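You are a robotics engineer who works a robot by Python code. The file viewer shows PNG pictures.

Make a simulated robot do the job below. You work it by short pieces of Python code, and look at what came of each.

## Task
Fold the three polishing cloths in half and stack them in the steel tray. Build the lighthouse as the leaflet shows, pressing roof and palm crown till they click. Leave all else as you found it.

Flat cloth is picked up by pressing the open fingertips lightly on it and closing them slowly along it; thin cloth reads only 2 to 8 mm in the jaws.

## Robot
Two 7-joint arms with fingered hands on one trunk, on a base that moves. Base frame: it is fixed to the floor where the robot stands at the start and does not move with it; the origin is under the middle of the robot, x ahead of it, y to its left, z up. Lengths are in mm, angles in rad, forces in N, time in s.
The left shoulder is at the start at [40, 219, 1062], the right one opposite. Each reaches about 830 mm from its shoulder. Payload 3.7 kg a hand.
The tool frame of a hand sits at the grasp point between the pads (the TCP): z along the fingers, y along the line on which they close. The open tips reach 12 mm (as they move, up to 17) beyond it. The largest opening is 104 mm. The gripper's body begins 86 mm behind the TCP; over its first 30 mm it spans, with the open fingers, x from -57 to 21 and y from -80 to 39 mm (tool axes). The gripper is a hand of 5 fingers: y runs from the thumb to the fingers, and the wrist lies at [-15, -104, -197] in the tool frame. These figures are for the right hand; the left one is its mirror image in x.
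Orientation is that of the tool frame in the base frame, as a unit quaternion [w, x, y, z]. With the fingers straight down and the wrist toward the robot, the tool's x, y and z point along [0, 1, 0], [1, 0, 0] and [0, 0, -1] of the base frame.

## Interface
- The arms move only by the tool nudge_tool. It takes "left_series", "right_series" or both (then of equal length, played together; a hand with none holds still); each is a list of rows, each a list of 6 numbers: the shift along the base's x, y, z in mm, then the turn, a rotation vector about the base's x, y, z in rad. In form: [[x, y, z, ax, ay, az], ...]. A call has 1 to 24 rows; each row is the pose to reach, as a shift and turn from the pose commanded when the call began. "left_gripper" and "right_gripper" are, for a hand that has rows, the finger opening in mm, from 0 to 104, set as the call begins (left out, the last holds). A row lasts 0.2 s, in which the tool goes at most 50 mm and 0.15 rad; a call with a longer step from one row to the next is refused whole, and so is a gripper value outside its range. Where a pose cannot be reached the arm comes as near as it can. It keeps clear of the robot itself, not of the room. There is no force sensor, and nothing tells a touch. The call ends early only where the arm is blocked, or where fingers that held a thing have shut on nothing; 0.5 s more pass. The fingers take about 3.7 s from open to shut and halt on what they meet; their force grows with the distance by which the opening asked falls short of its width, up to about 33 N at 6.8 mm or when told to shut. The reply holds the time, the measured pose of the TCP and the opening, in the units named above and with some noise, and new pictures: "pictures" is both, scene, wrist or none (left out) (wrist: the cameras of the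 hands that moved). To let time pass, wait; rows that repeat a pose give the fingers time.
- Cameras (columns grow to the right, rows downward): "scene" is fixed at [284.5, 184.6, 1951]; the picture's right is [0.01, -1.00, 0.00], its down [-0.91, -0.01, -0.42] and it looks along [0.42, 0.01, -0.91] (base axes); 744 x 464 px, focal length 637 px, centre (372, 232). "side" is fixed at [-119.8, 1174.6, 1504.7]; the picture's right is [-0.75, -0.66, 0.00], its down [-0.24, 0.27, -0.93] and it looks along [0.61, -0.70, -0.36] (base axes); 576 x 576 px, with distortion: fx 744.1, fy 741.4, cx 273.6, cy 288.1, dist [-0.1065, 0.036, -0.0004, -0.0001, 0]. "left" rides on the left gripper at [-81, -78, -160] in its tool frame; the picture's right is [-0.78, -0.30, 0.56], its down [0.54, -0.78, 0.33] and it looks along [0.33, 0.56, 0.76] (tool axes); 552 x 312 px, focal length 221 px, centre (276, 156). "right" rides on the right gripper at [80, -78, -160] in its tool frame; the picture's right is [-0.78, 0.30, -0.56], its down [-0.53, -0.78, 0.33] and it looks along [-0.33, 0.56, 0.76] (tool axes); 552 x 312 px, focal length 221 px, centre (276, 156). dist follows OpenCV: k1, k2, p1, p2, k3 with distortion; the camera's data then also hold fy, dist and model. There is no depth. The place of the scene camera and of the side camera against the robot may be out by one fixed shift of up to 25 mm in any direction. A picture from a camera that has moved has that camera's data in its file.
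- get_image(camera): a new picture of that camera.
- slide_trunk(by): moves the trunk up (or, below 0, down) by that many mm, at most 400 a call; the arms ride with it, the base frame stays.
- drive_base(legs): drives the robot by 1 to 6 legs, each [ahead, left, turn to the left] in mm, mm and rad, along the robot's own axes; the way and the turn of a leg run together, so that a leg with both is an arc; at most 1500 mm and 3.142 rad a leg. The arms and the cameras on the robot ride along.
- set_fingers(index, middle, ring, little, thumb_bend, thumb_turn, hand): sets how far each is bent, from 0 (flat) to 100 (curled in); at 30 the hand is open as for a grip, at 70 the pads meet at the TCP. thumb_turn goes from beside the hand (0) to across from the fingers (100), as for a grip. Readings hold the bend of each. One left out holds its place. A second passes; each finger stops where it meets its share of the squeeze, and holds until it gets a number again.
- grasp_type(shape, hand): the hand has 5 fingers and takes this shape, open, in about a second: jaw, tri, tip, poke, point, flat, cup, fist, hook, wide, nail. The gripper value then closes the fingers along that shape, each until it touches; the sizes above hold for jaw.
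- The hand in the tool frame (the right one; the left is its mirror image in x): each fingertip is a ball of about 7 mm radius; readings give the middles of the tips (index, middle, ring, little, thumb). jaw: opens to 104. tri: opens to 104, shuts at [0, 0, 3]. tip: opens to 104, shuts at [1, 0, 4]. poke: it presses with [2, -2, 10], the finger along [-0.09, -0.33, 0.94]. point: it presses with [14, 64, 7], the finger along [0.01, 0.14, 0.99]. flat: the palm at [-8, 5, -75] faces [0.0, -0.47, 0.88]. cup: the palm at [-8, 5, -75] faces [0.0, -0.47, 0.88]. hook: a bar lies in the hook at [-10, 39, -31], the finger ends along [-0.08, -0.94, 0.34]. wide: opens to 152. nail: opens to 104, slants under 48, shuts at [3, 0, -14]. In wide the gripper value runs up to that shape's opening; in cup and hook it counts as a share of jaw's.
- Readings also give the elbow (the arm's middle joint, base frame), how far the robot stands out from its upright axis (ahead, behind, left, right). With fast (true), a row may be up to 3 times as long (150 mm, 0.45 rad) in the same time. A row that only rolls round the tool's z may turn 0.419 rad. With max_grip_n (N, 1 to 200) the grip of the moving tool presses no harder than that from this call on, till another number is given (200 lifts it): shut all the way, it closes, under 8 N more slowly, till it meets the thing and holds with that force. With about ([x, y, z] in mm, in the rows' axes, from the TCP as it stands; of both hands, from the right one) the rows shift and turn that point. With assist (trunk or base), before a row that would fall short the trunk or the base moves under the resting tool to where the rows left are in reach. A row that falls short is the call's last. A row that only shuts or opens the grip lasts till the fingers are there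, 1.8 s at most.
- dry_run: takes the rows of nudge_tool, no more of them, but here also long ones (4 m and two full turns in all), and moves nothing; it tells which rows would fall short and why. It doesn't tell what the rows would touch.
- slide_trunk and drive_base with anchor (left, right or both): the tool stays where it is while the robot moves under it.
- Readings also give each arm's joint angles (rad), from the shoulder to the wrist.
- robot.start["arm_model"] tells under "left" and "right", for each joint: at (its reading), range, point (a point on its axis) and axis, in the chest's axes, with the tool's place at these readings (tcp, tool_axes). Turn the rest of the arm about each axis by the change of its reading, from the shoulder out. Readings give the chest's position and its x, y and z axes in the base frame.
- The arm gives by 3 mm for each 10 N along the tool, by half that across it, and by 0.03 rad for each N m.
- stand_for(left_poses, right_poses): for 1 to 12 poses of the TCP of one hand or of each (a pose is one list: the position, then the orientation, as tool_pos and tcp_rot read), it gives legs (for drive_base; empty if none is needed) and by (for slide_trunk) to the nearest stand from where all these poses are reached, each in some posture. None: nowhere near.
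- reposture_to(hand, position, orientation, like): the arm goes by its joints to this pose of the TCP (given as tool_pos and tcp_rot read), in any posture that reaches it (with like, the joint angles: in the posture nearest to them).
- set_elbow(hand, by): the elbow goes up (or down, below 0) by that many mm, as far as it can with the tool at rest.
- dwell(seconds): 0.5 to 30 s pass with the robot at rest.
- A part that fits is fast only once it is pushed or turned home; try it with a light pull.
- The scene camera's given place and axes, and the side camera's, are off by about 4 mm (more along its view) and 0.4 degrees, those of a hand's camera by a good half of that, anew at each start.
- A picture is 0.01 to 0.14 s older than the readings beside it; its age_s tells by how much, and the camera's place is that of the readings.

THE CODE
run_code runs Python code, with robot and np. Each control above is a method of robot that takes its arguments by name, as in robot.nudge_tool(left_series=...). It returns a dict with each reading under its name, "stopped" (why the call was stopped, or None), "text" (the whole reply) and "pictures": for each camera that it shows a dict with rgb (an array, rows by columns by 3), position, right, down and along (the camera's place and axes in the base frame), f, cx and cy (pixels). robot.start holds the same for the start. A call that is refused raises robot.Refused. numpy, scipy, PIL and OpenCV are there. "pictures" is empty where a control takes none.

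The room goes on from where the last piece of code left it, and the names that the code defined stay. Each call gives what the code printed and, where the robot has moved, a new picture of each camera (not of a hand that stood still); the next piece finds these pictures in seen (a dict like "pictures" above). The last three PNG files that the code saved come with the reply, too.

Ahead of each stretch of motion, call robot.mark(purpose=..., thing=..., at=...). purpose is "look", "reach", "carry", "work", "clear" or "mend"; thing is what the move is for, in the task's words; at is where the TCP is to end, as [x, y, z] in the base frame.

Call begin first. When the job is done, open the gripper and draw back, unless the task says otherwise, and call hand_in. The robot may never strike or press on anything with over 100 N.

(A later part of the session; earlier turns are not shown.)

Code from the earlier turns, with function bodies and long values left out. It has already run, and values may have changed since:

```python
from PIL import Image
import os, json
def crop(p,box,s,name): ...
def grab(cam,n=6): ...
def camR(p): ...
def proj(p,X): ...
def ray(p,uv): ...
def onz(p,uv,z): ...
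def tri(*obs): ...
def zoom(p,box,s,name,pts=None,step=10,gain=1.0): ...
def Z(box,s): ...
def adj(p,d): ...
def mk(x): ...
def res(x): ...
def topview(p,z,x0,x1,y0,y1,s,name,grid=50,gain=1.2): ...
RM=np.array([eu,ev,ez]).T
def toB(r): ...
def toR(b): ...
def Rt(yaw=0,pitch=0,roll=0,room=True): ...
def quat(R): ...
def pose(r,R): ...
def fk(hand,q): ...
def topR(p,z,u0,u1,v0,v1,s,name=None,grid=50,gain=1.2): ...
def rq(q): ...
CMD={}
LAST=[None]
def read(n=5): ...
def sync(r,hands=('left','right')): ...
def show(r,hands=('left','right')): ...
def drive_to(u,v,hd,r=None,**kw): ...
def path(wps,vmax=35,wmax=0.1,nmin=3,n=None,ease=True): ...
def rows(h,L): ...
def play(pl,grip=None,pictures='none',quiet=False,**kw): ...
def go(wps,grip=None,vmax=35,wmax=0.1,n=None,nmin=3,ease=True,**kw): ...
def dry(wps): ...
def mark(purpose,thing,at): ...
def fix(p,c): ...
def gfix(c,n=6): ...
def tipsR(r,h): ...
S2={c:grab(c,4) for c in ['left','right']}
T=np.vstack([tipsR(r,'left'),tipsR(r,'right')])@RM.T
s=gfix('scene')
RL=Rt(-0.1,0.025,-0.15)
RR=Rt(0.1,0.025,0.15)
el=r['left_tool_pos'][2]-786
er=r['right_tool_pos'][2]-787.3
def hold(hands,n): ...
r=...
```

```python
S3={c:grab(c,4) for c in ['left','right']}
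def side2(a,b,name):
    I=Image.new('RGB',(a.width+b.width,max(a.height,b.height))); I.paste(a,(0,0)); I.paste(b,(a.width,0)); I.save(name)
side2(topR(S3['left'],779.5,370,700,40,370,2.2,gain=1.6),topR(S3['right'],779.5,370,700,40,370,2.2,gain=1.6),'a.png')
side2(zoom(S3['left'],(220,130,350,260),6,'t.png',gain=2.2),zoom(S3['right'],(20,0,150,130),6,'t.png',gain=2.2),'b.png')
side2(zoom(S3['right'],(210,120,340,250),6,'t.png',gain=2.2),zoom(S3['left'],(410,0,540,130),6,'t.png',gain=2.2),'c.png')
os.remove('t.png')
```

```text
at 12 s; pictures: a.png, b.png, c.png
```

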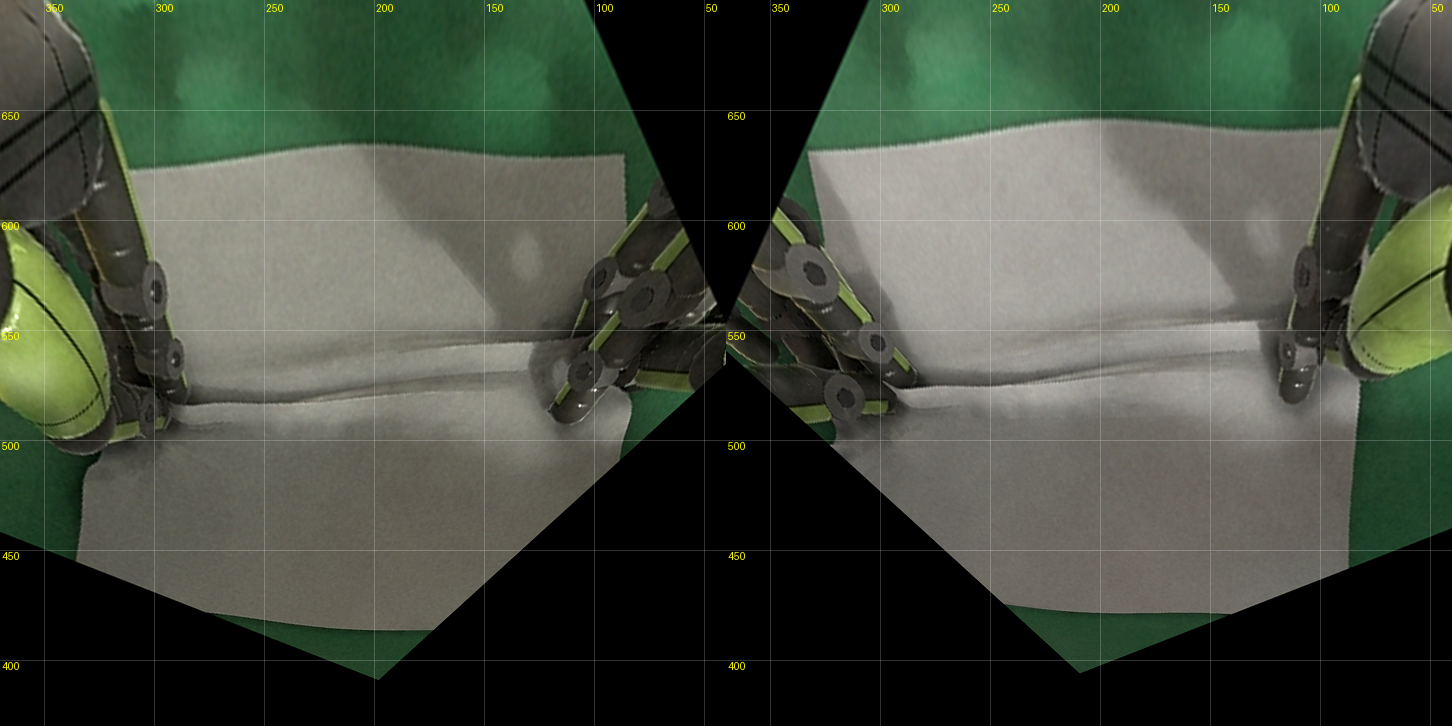

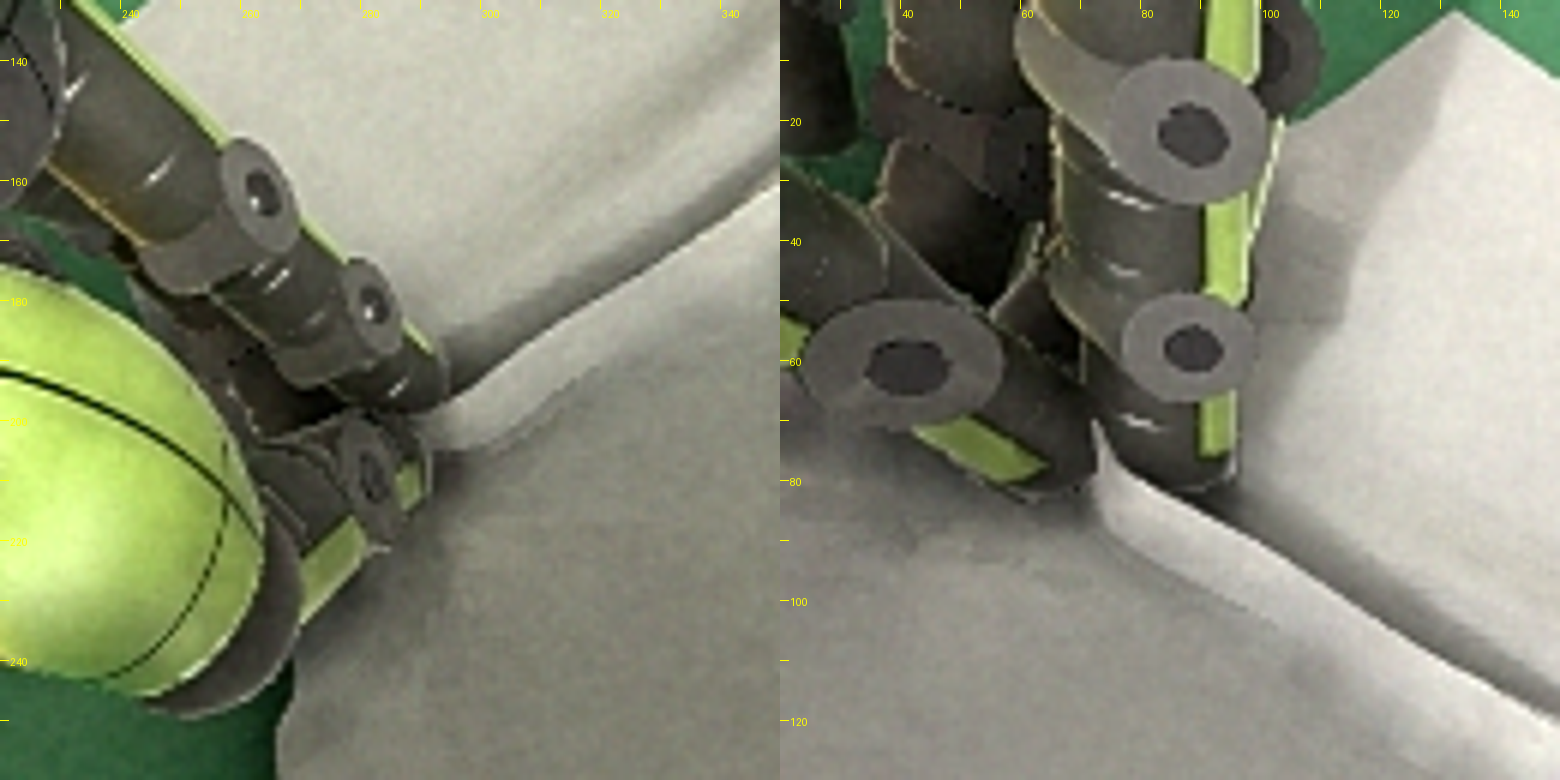

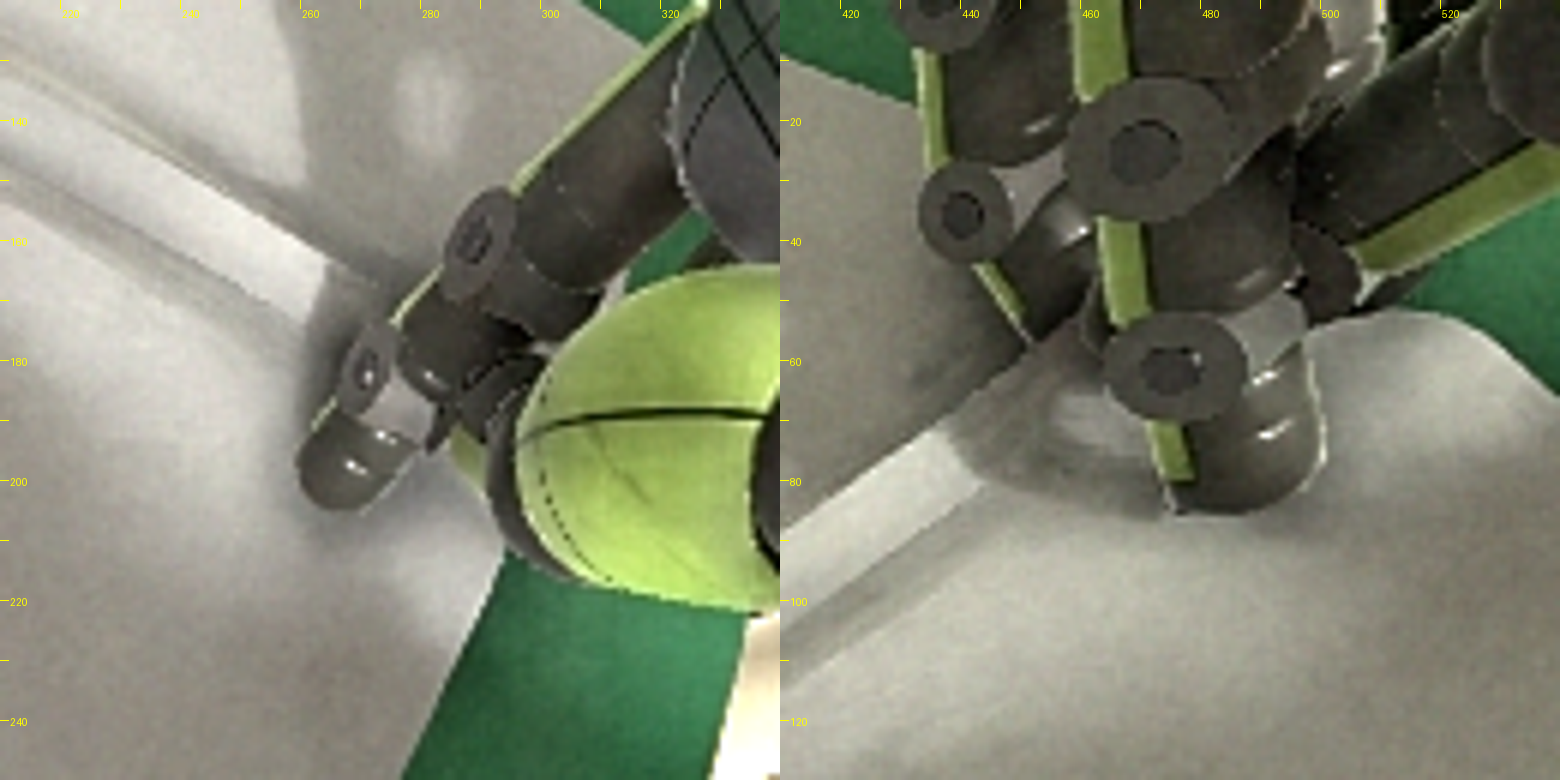

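```python
mark('mend','grey polishing cloth',[520,297,798])
r=play({'left':[(toB([520.3,297,787.3]),RL)]*10,'right':[(toB([523,110,788.8]),RR)]*10},grip=60)
RL=Rt(-0.16,0.02,-0.03); RR=Rt(0.16,0.02,0.03)
r=go({'left':[([520.3,298,796],Rt(-0.11,0.025,-0.13)),([520.3,306,800],RL)],'right':[([523,109,797],Rt(0.11,0.025,0.13)),([523,102,800],RR)]},n=4)
S3={c:grab(c,4) for c in ['left','right']}
side2(topR(S3['left'],779.5,370,700,40,370,2.2,gain=1.6),topR(S3['right'],779.5,370,700,40,370,2.2,gain=1.6),'a.png')
```

```text
t 14.6 stopped None base [17.0, 208.9, 0.139] chest [17.4, 210.4, 1061.6]
left room [519.3 297.3 790.3] err [-1.   0.3  3. ] rot [ 0.001  0.001 -0.003] w 60.3 elbow [277. 581. 862.] q [0.712, 0.559, -0.817, 2.068, 0.52, -1.518, 0.939]
   bend [47.0, 47.0, 47.0, 47.0, 47.0, 99.0] tips [[-6.2, 36.7, 3.9], [10.6, 38.0, 3.1], [26.1, 38.1, -0.3], [42.5, 40.3, -11.9], [0.4, -38.7, 2.9]]
right room [521.1 109.8 791.5] err [-1.9 -0.2  2.7] rot [-0.001 -0.003  0.005] w 58.6 elbow [ 296. -207.  923.] q [0.949, 0.712, -1.112, 2.072, -2.508, 1.37, -1.997]
   bend [45.0, 47.0, 47.0, 48.0, 50.0, 100.0] tips [[6.1, 39.1, 3.9], [-11.1, 37.7, 3.1], [-28.3, 36.7, 0.7], [-42.4, 39.5, -11.0], [0.4, -36.6, 2.8]]
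t 16.1 stopped None base [17.0, 208.9, 0.139] chest [18.7, 210.6, 1061.4]
left room [519.2 305.6 801.3] err [-1.1 -0.4  1.3] rot [ 0.    -0.002 -0.004] w 59.8 elbow [290. 581. 874.] q [0.782, 0.557, -0.857, 2.077, 0.525, -1.6, 0.864]
   bend [47.0, 47.0, 47.0, 47.0, 47.0, 100.0] tips [[-6.2, 36.7, 3.9], [10.9, 37.0, 3.6], [26.1, 38.1, -0.3], [42.5, 40.3, -11.9], [-0.3, -38.4, 3.2]]
right room [521.9 101.6 801.2] err [-1.1 -0.4  1.2] rot [0.001 0.001 0.001] w 60.1 elbow [ 308. -202.  936.] q [1.019, 0.696, -1.147, 2.073, -2.489, 1.452, -2.079]
   bend [47.0, 46.0, 47.0, 47.0, 47.0, 99.0] tips [[5.7, 36.5, 3.3], [-10.9, 37.8, 3.4], [-28.3, 38.5, -0.2], [-42.5, 39.7, -12.4], [0.2, -37.5, 2.6]]
at 21 s; pictures: scene, right, left, side, a.png
```

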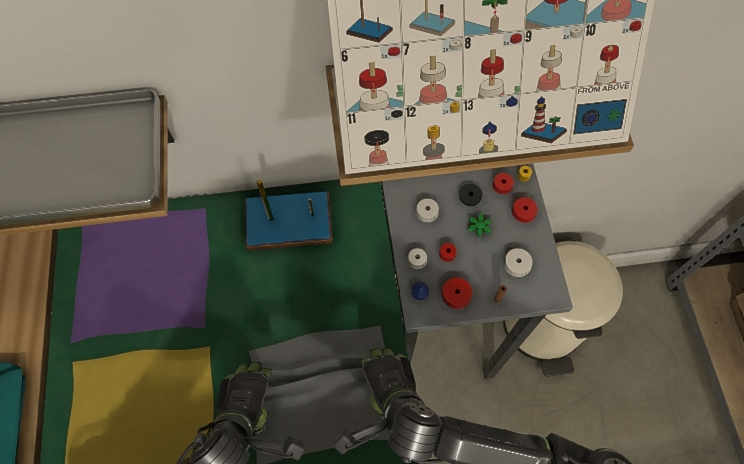

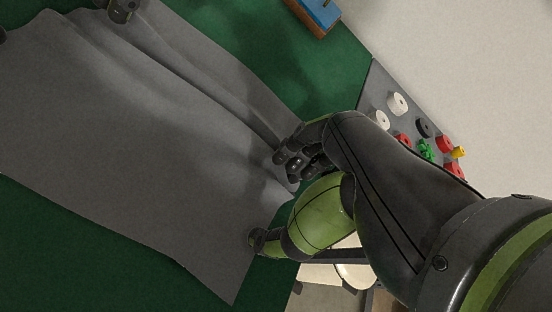

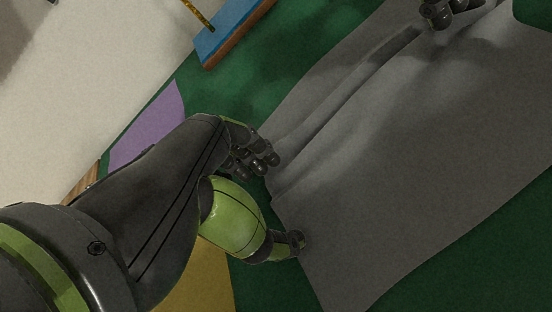

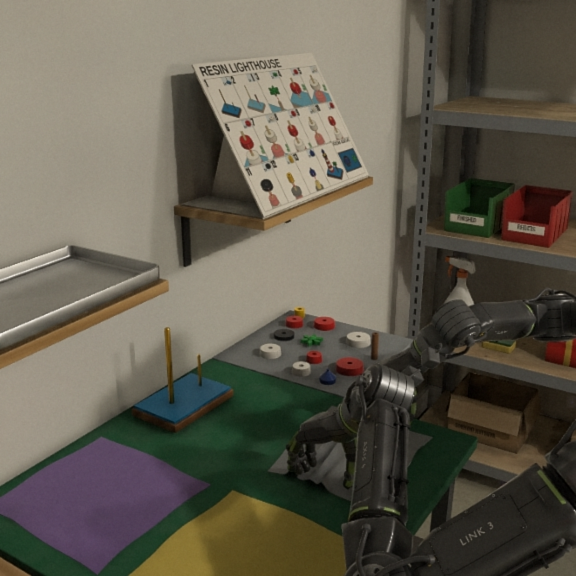

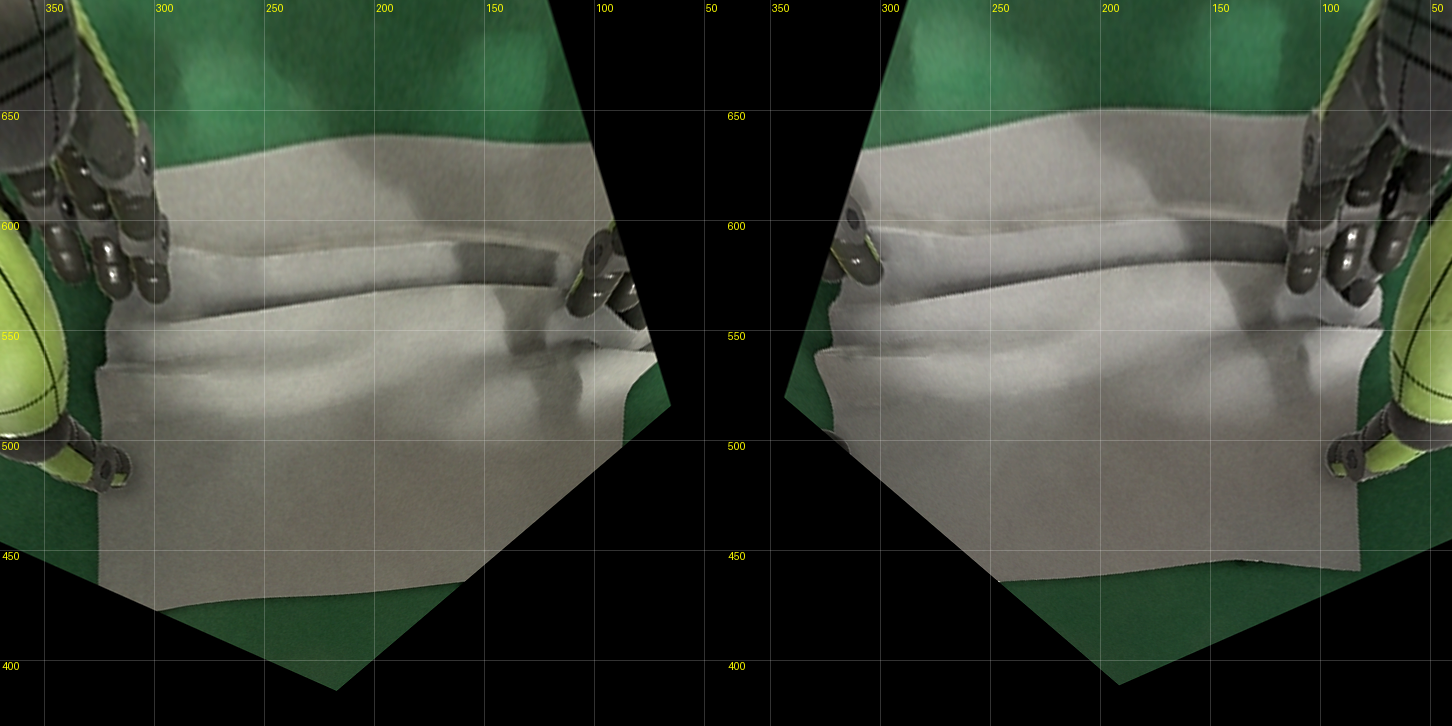

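```python
mark('mend','grey polishing cloth',[607,298,787])
RL=Rt(-0.16,0.0,-0.03); RR=Rt(0.16,0.0,0.03)
r=go({'left':[([522,305,818],RL),([570,301,822],RL),([605,298,810],RL),([606,298,796],RL),([606,298,786.8],RL)],
      'right':[([525,103,820],RR),([585,105,825],RR),([624,108,811],RR),([625,108,797],RR),([625,108,788.3],RR)]},grip=12,n=13)
```

```text
t 25.2 stopped None base [17.0, 208.9, 0.139] chest [19.2, 210.6, 1060.9]
left room [604.8 297.4 789.1] err [-1.2 -0.6  2.3] rot [-0.003 -0.004 -0.003] w 10.9 elbow [323. 546. 888.] q [0.897, 0.436, -0.871, 1.7, 0.559, -1.442, 0.717]
   bend [66.0, 65.0, 65.0, 65.0, 66.0, 100.0] tips [[-6.6, 13.0, 3.8], [11.2, 12.6, 4.5], [28.2, 13.1, 0.3], [43.1, 15.9, -12.0], [-0.2, -12.5, 2.2]]
right room [624.7 107.6 790.2] err [-0.3 -0.4  1.9] rot [ 0. -0.  0.] w 12.4 elbow [ 344. -158.  945.] q [1.119, 0.532, -1.159, 1.616, -2.41, 1.279, -2.293]
   bend [66.0, 66.0, 65.0, 65.0, 65.0, 100.0] tips [[5.7, 13.1, 3.8], [-11.8, 12.8, 4.3], [-28.7, 13.8, 1.7], [-42.9, 15.3, -12.1], [-0.3, -14.2, 3.1]]
at 25 s; pictures: scene, right, left, side
```

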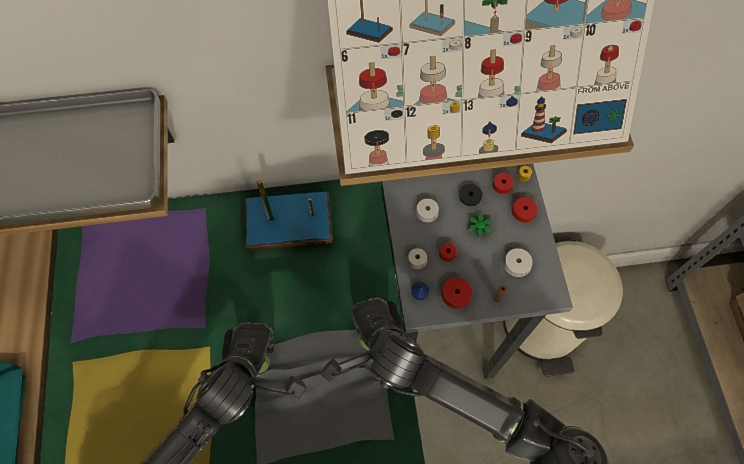

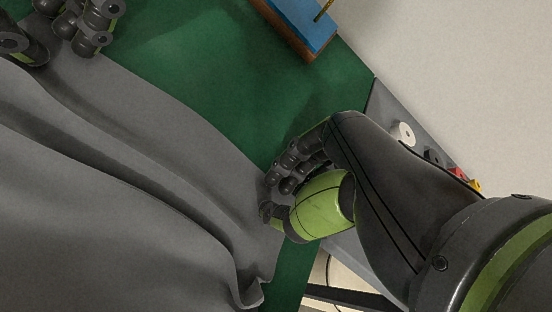

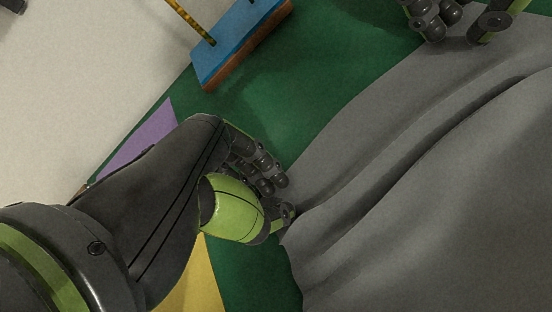

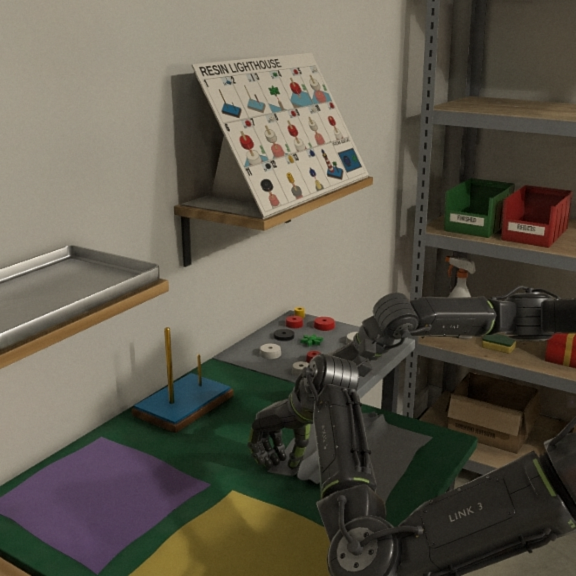

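```python
mark('mend','grey polishing cloth',[672,298,786])
r=go({'left':[([610,298,785.8],RL),([672,299,785.8],RL)],'right':[([628,108,787],RR),([677,107,787],RR)]},n=8)
s=gfix('scene',3); topR(s,779.5,370,760,40,370,2.2,'a.png',gain=1.6)
```

```text
t 27.2 stopped None base [17.1, 208.9, 0.139] chest [19.3, 210.7, 1061.0]
left room [670.8 297.9 788. ] err [-1.2 -1.1  2.2] rot [-0.003 -0.001 -0.003] w 11.5 elbow [349. 514. 908.] q [1.0, 0.33, -0.86, 1.374, 0.59, -1.316, 0.576]
   bend [66.0, 65.0, 65.0, 65.0, 66.0, 100.0] tips [[-6.6, 13.0, 3.8], [11.2, 12.6, 4.5], [28.2, 13.1, 0.3], [43.1, 15.9, -12.0], [-0.2, -12.5, 2.2]]
right room [676.6 106.8 788.5] err [-0.4 -0.2  1.5] rot [-0.004  0.004 -0.001] w 11.3 elbow [ 363. -129.  956.] q [1.178, 0.433, -1.164, 1.347, -2.36, 1.187, -2.426]
   bend [66.0, 66.0, 67.0, 67.0, 66.0, 100.0] tips [[6.3, 11.4, 3.2], [-10.6, 11.7, 4.2], [-28.1, 11.5, 0.6], [-43.0, 14.3, -11.3], [-0.2, -10.8, 2.0]]
at 27 s; pictures: scene, right, left, side, a.png
```

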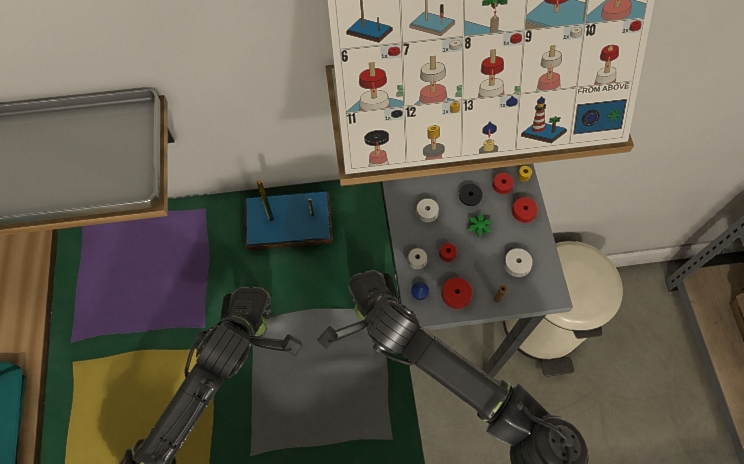

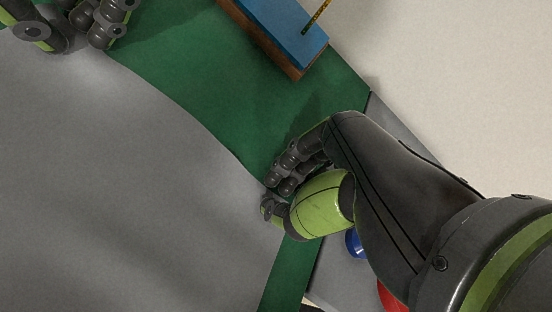

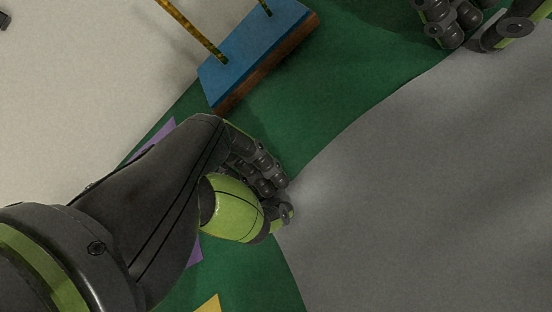

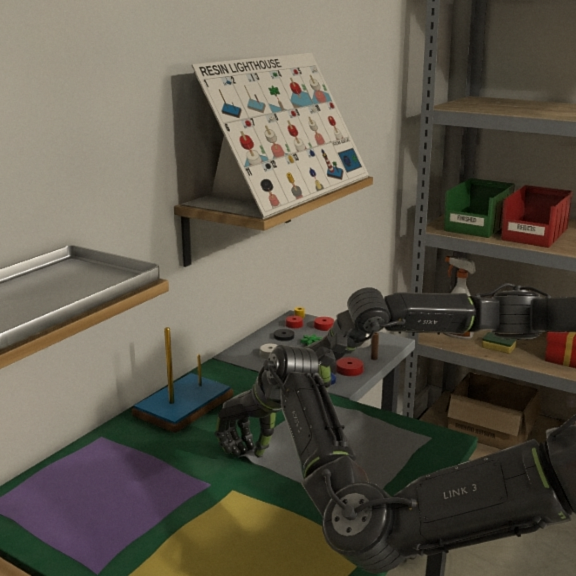

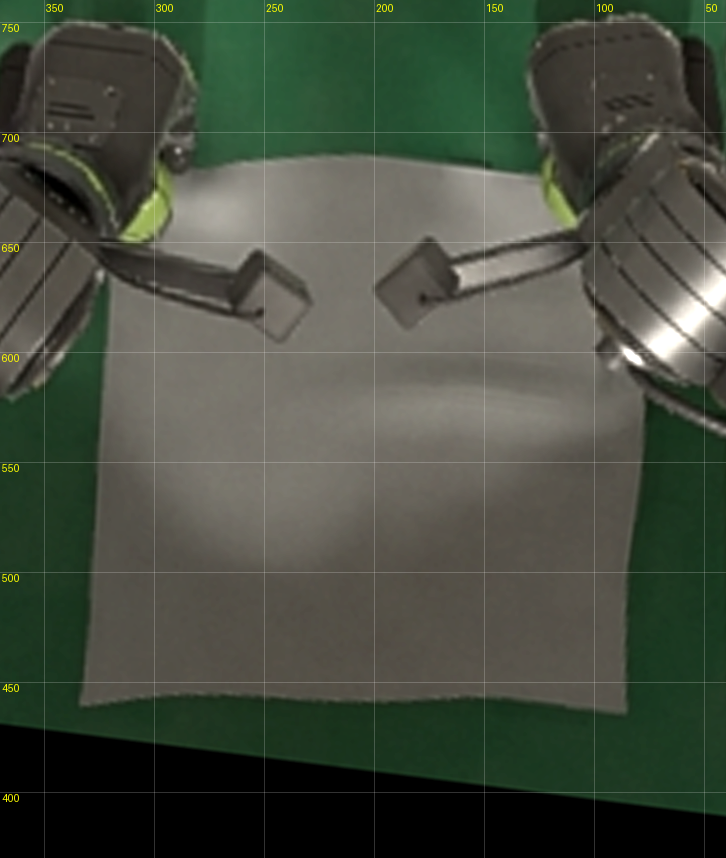

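```python
mark('reach','grey polishing cloth',[565,301,797])
RL=Rt(-0.14,0.0,-0.03); RR=Rt(0.14,0.0,0.03)
r=go({'left':[([671,299,797],RL),([640,300,810],RL),([580,301,810],RL),([565.4,301,798],RL)],'right':[([676,107,798],RR),([643,104,811],RR),([582,101,811],RR),([567.8,100.5,799],RR)]},grip=36,n=8)
S3={c:grab(c,4) for c in ['left','right']}
side2(topR(S3['left'],779.5,400,730,40,370,2.2,gain=1.6),topR(S3['right'],779.5,400,730,40,370,2.2,gain=1.6),'a.png')
for h in ('left','right'): print(tipsR(r,h).round(1))
```

```text
t 29.3 stopped None base [17.0, 208.9, 0.139] chest [19.1, 210.7, 1060.8]
left room [564.1 300.2 799.9] err [-1.3 -0.8  1.9] rot [-0.001  0.003 -0.001] w 37.2 elbow [311. 561. 883.] q [0.859, 0.487, -0.864, 1.883, 0.552, -1.552, 0.81]
   bend [56.0, 56.0, 56.0, 56.0, 55.0, 100.0] tips [[-5.8, 24.3, 4.4], [11.0, 26.1, 4.5], [28.7, 26.5, -0.3], [42.7, 28.4, -12.1], [0.0, -26.0, 3.0]]
right room [566.4 100.2 799.8] err [-1.4 -0.3  0.8] rot [ 0.003 -0.003  0.   ] w 36.5 elbow [ 323. -187.  942.] q [1.072, 0.641, -1.15, 1.888, -2.442, 1.391, -2.154]
   bend [56.0, 56.0, 56.0, 56.0, 56.0, 100.0] tips [[5.2, 25.6, 4.5], [-11.2, 25.3, 3.5], [-28.3, 26.1, -0.3], [-42.7, 26.9, -12.5], [-0.5, -26.0, 3.6]]
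[[587.3 290.9 795.6]
 [591.4 307.2 795. ]
 [594.3 324.9 799.2]
 [598.2 338.8 810.6]
 [538.3 303.7 797. ]]
[[591.  109.1 795.6]
 [593.   92.8 796. ]
 [596.2  75.9 799.3]
 [599.   61.3 811. ]
 [540.7  96.2 796.1]]
at 29 s; pictures: scene, right, left, side, a.png
```

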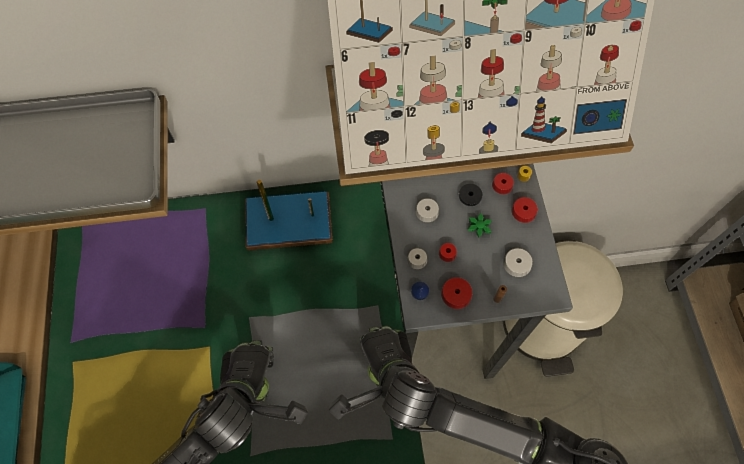

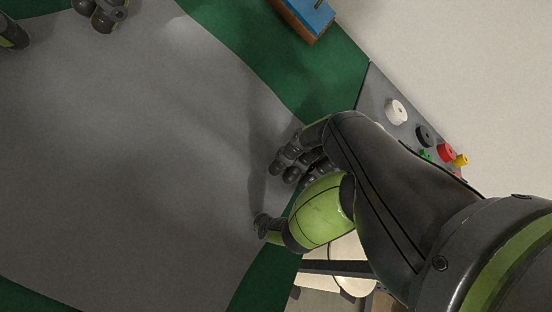

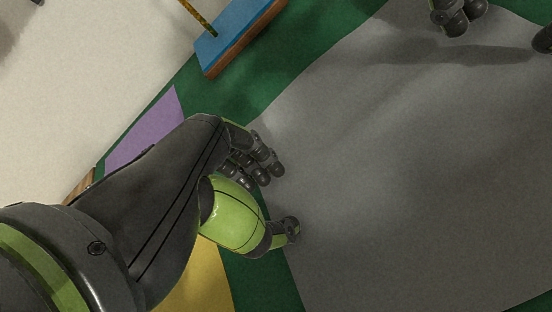

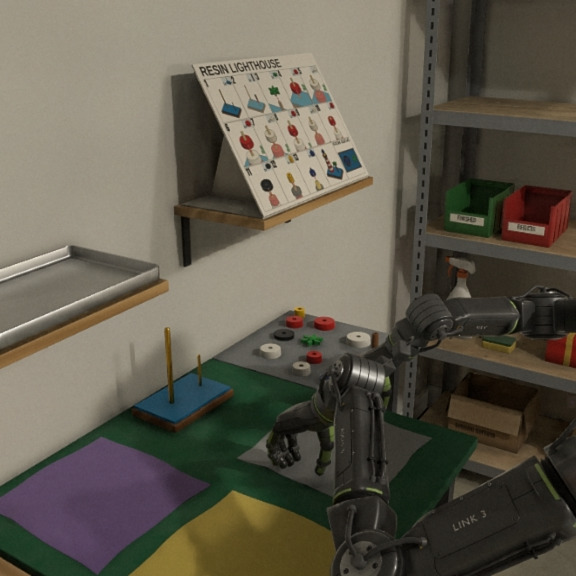

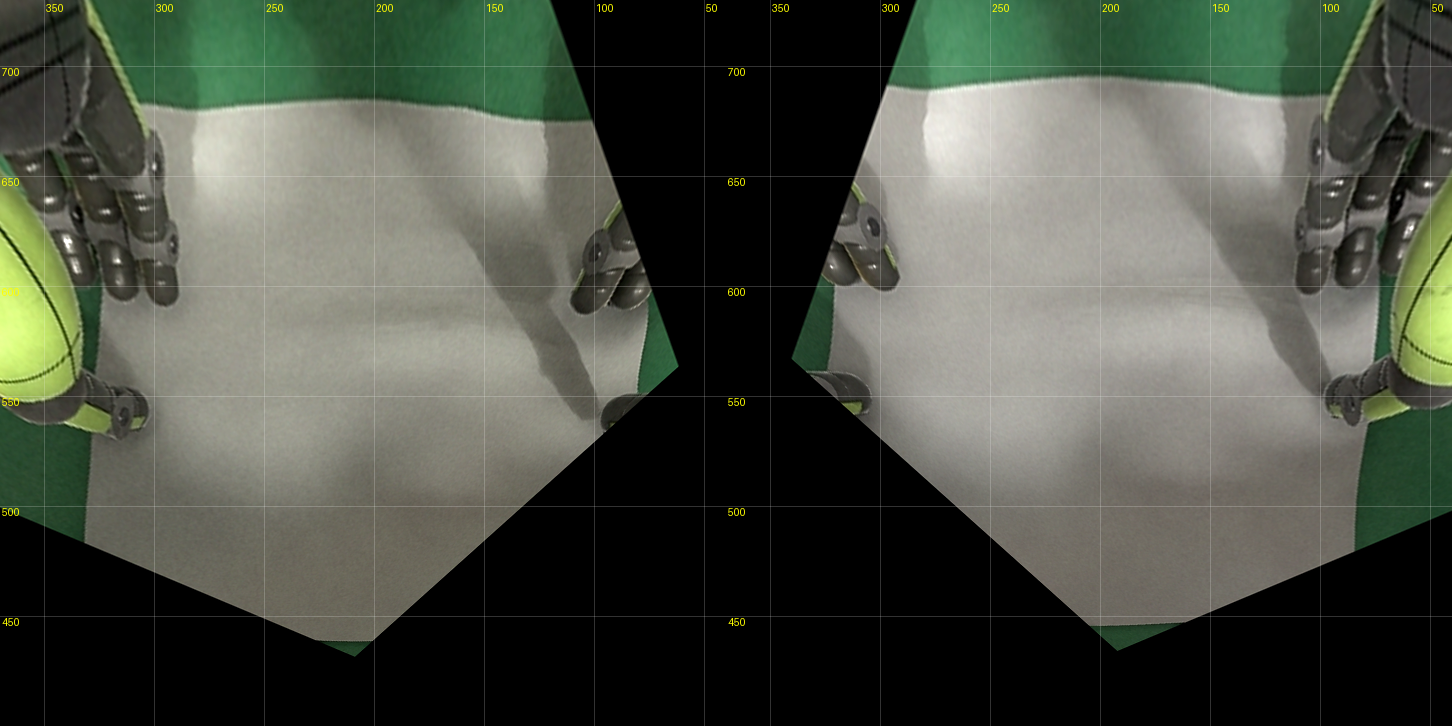

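```python
mark('work','grey polishing cloth',[564,300,786])
RL=Rt(-0.14,0.012,-0.02); RR=Rt(0.14,0.012,0.02)
r=go({'left':[([564,300,786],RL)],'right':[([567,101.5,787.6],RR)]},n=3)
r=play(hold(['left','right'],6),grip=0)
S3={c:grab(c,4) for c in ['left','right']}
side2(topR(S3['left'],779.5,400,730,40,370,2.2,gain=1.6),topR(S3['right'],779.5,400,730,40,370,2.2,gain=1.6),'a.png')
for h in ('left','right'): print(tipsR(r,h).round(1))
s=gfix('scene',3); topR(s,779.5,400,730,40,370,2.2,'b.png',gain=1.6)
```

```text
t 30.3 stopped None base [17.0, 208.9, 0.139] chest [18.4, 210.3, 1060.9]
left room [562.7 299.2 789.1] err [-1.3 -0.8  3.1] rot [-0.004 -0.003 -0.001] w 37.4 elbow [306. 561. 878.] q [0.834, 0.489, -0.88, 1.887, 0.511, -1.524, 0.817]
   bend [56.0, 56.0, 56.0, 56.0, 55.0, 100.0] tips [[-5.8, 24.3, 4.4], [11.0, 26.1, 4.5], [28.7, 26.5, -0.3], [42.7, 28.4, -12.1], [0.0, -26.0, 3.0]]
right room [566.5 101.  790.6] err [-0.5 -0.5  3. ] rot [0.003 0.002 0.002] w 36.8 elbow [ 323. -186.  938.] q [1.059, 0.637, -1.166, 1.883, -2.471, 1.377, -2.147]
   bend [56.0, 57.0, 56.0, 56.0, 56.0, 100.0] tips [[5.2, 25.6, 4.5], [-11.2, 25.3, 3.5], [-28.3, 26.1, -0.3], [-42.7, 26.9, -12.5], [-0.5, -26.0, 3.6]]
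STOPPED time: 32.8
left_tool_pos: [516.3, 373.7, 788.0]
left_tcp_rot: [0.014, 0.708, 0.706, -0.004]
left_width: 0.0
left_shape: jaw
left_bend: [71.0, 72.0, 72.0, 71.0, 67.0, 100.0]
left_fingertips: [[-5.2, -1.5, 3.6], [11.3, -2.3, 2.9], [27.7, 0.0, 0.3], [42.6, 1.2, -11.2], [1.7, -4.1, -1.1]]
left_joint angles: [0.833, 0.489, -0.881, 1.887, 0.51, -1.524, 0.817]
left_elbow: [225.9, 598.0, 877.1]
right_tool_pos: [546.8, 177.8, 789.2]
right_tcp_rot: [-0.006, 0.601, 0.799, 0.01]
right_width: 0.0
right_shape: jaw
right_bend: [73.0, 71.0, 72.0, 72.0, 69.0, 100.0]
right_fingertips: [[4.4, -6.1, -0.2], [-12.9
t 32.8 stopped stopped in row 3 (right hand): the held thing left the tool; the commanded pose is now the measured one base [17.0, 208.9, 0.139] chest [18.9, 210.4, 1060.9]
left room [562.8 299.1 788. ] err [-1.2 -0.9  2. ] rot [-0.006 -0.001 -0.001] w 0.0 elbow [306. 561. 877.] q [0.833, 0.489, -0.881, 1.887, 0.51, -1.524, 0.817]
   bend [71.0, 72.0, 72.0, 71.0, 67.0, 100.0] tips [[-5.2, -1.5, 3.6], [11.3, -2.3, 2.9], [27.7, 0.0, 0.3], [42.6, 1.2, -11.2], [1.7, -4.1, -1.1]]
right room [566.1 100.9 789.2] err [-0.9 -0.6  1.6] rot [0.001 0.003 0.003] w 0.0 elbow [ 322. -186.  937.] q [1.056, 0.637, -1.168, 1.885, -2.473, 1.377, -2.147]
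   bend [73.0, 71.0, 72.0, 72.0, 69.0, 100.0] tips [[4.4, -6.1, -0.2], [-12.9, 3.5, 1.6], [-28.1, -0.2, 0.4], [-43.4, 2.6, -12.8], [-2.8, 1.3, -2.7]]
[[560.6 294.1 784.5]
 [562.1 310.6 784.8]
 [566.7 326.5 787. ]
 [569.9 341.4 798.1]
 [559.  301.4 789. ]]
[[559.4 104.4 789.4]
 [571.4  88.7 787.4]
 [569.9  73.1 788.2]
 [574.7  58.  801.1]
 [567.7  98.2 791.9]]
at 33 s; pictures: scene, right, left, side, a.png, b.png
```

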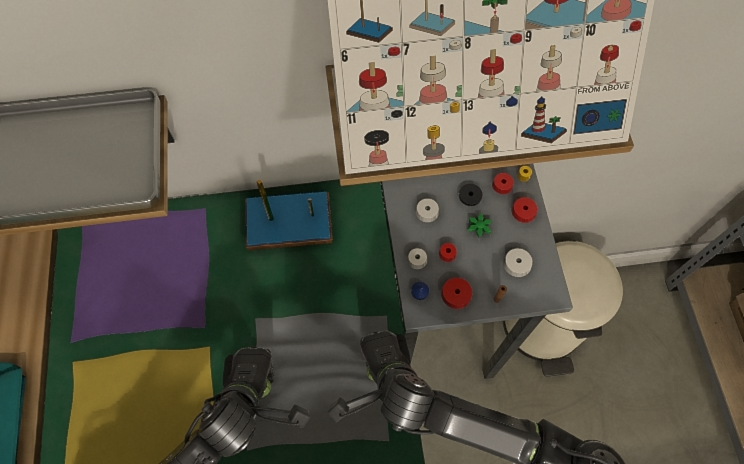

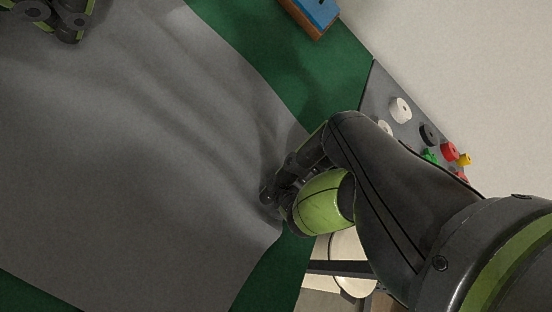

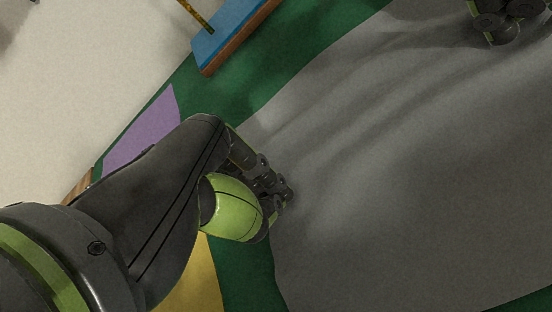

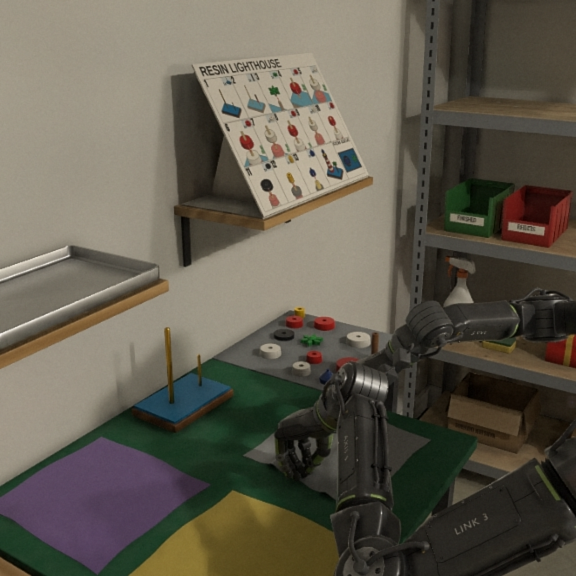

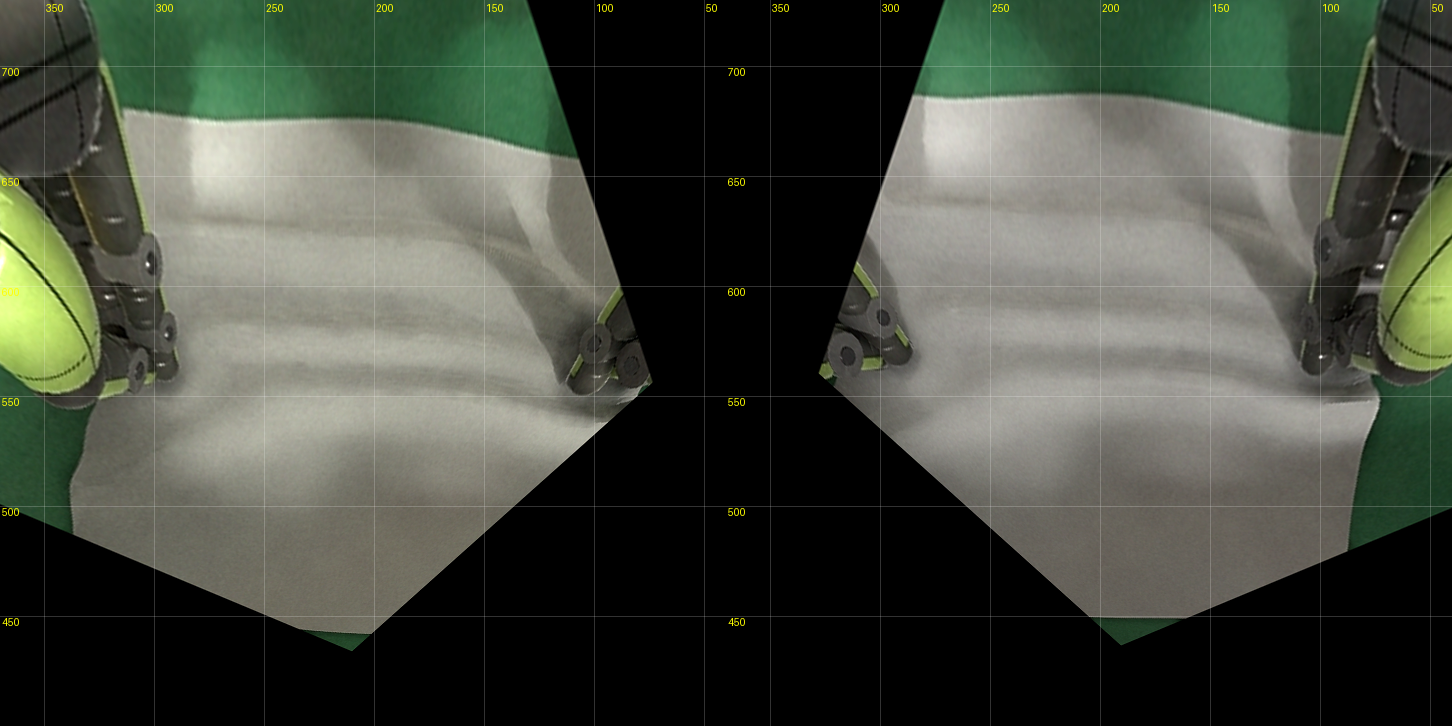

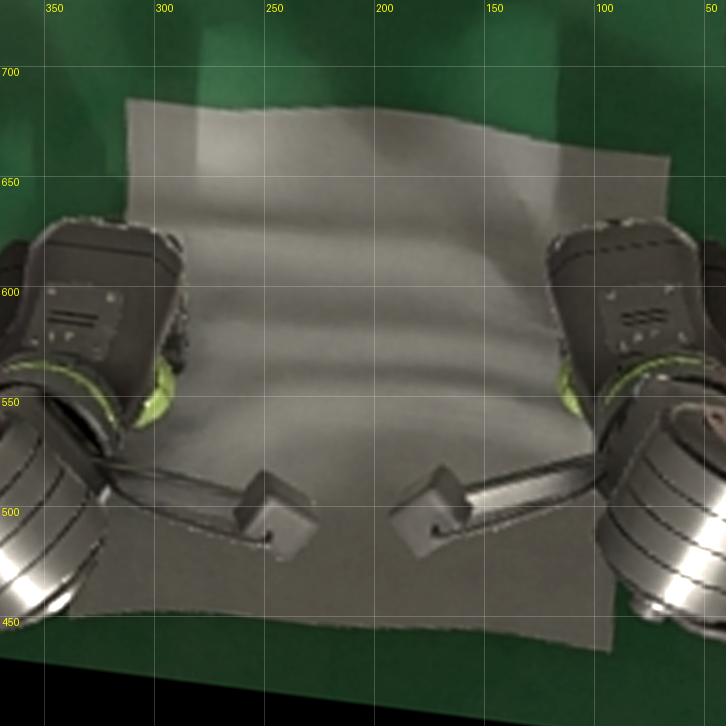

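```python
sync(r)
mark('mend','grey polishing cloth',[566,300,785])
RL=Rt(-0.21,0.012,-0.02); RR=Rt(0.08,0.012,0.03)
r=go({'left':[([563,299,806],Rt(-0.15,0.012,-0.02))],'right':[([566,101,810],Rt(0.13,0.012,0.02))]},n=2,quiet=True)
r=go({'left':[([565,301,812],Rt(-0.19,0.012,-0.02)),([565,302,806],RL)],'right':[([557,102,818],Rt(0.1,0.012,0.03)),([552,103,808],RR)]},grip=70,n=10)
S3={c:grab(c,4) for c in ['left','right']}
side2(topR(S3['left'],779.5,400,730,40,370,2.2,gain=1.6),topR(S3['right'],779.5,400,730,40,370,2.2,gain=1.6),'a.png')
for h in ('left','right'): print(tipsR(r,h).round(1))
s=gfix('scene',3); topR(s,779.5,400,730,40,370,2.2,'b.png',gain=1.6)
```

```text
t 36.1 stopped None base [17.0, 208.9, 0.139] chest [19.2, 210.6, 1060.9]
left room [565. 302. 806.] err [0. 0. 0.] rot [ 0.001 -0.    -0.002] w 71.6 elbow [311. 566. 887.] q [0.866, 0.504, -0.855, 1.888, 0.586, -1.524, 0.738]
   bend [43.0, 43.0, 43.0, 44.0, 42.0, 99.0] tips [[-6.2, 41.2, 4.3], [10.4, 43.1, 4.3], [26.5, 42.0, 0.7], [42.1, 42.3, -12.4], [0.8, -42.9, 2.7]]
right room [552.1 103.2 808. ] err [0.1 0.2 0. ] rot [-0.001  0.002 -0.002] w 71.4 elbow [ 324. -187.  943.] q [1.08, 0.635, -1.159, 1.958, -2.477, 1.478, -2.049]
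   bend [43.0, 43.0, 43.0, 44.0, 43.0, 99.0] tips [[6.5, 41.9, 3.6], [-11.1, 41.5, 4.1], [-27.1, 43.5, 0.3], [-42.5, 44.2, -13.3], [-1.0, -43.6, 2.7]]
[[604.  287.2 802.3]
 [609.4 303.1 802. ]
 [611.7 319.1 805.3]
 [615.1 334.6 818.1]
 [523.3 311.8 802.8]]
[[593.3 113.1 805. ]
 [594.3  95.5 804. ]
 [597.5  79.6 807.4]
 [599.3  63.9 820.5]
 [508.7  99.  804.8]]
at 36 s; pictures: scene, right, left, side, a.png, b.png
```

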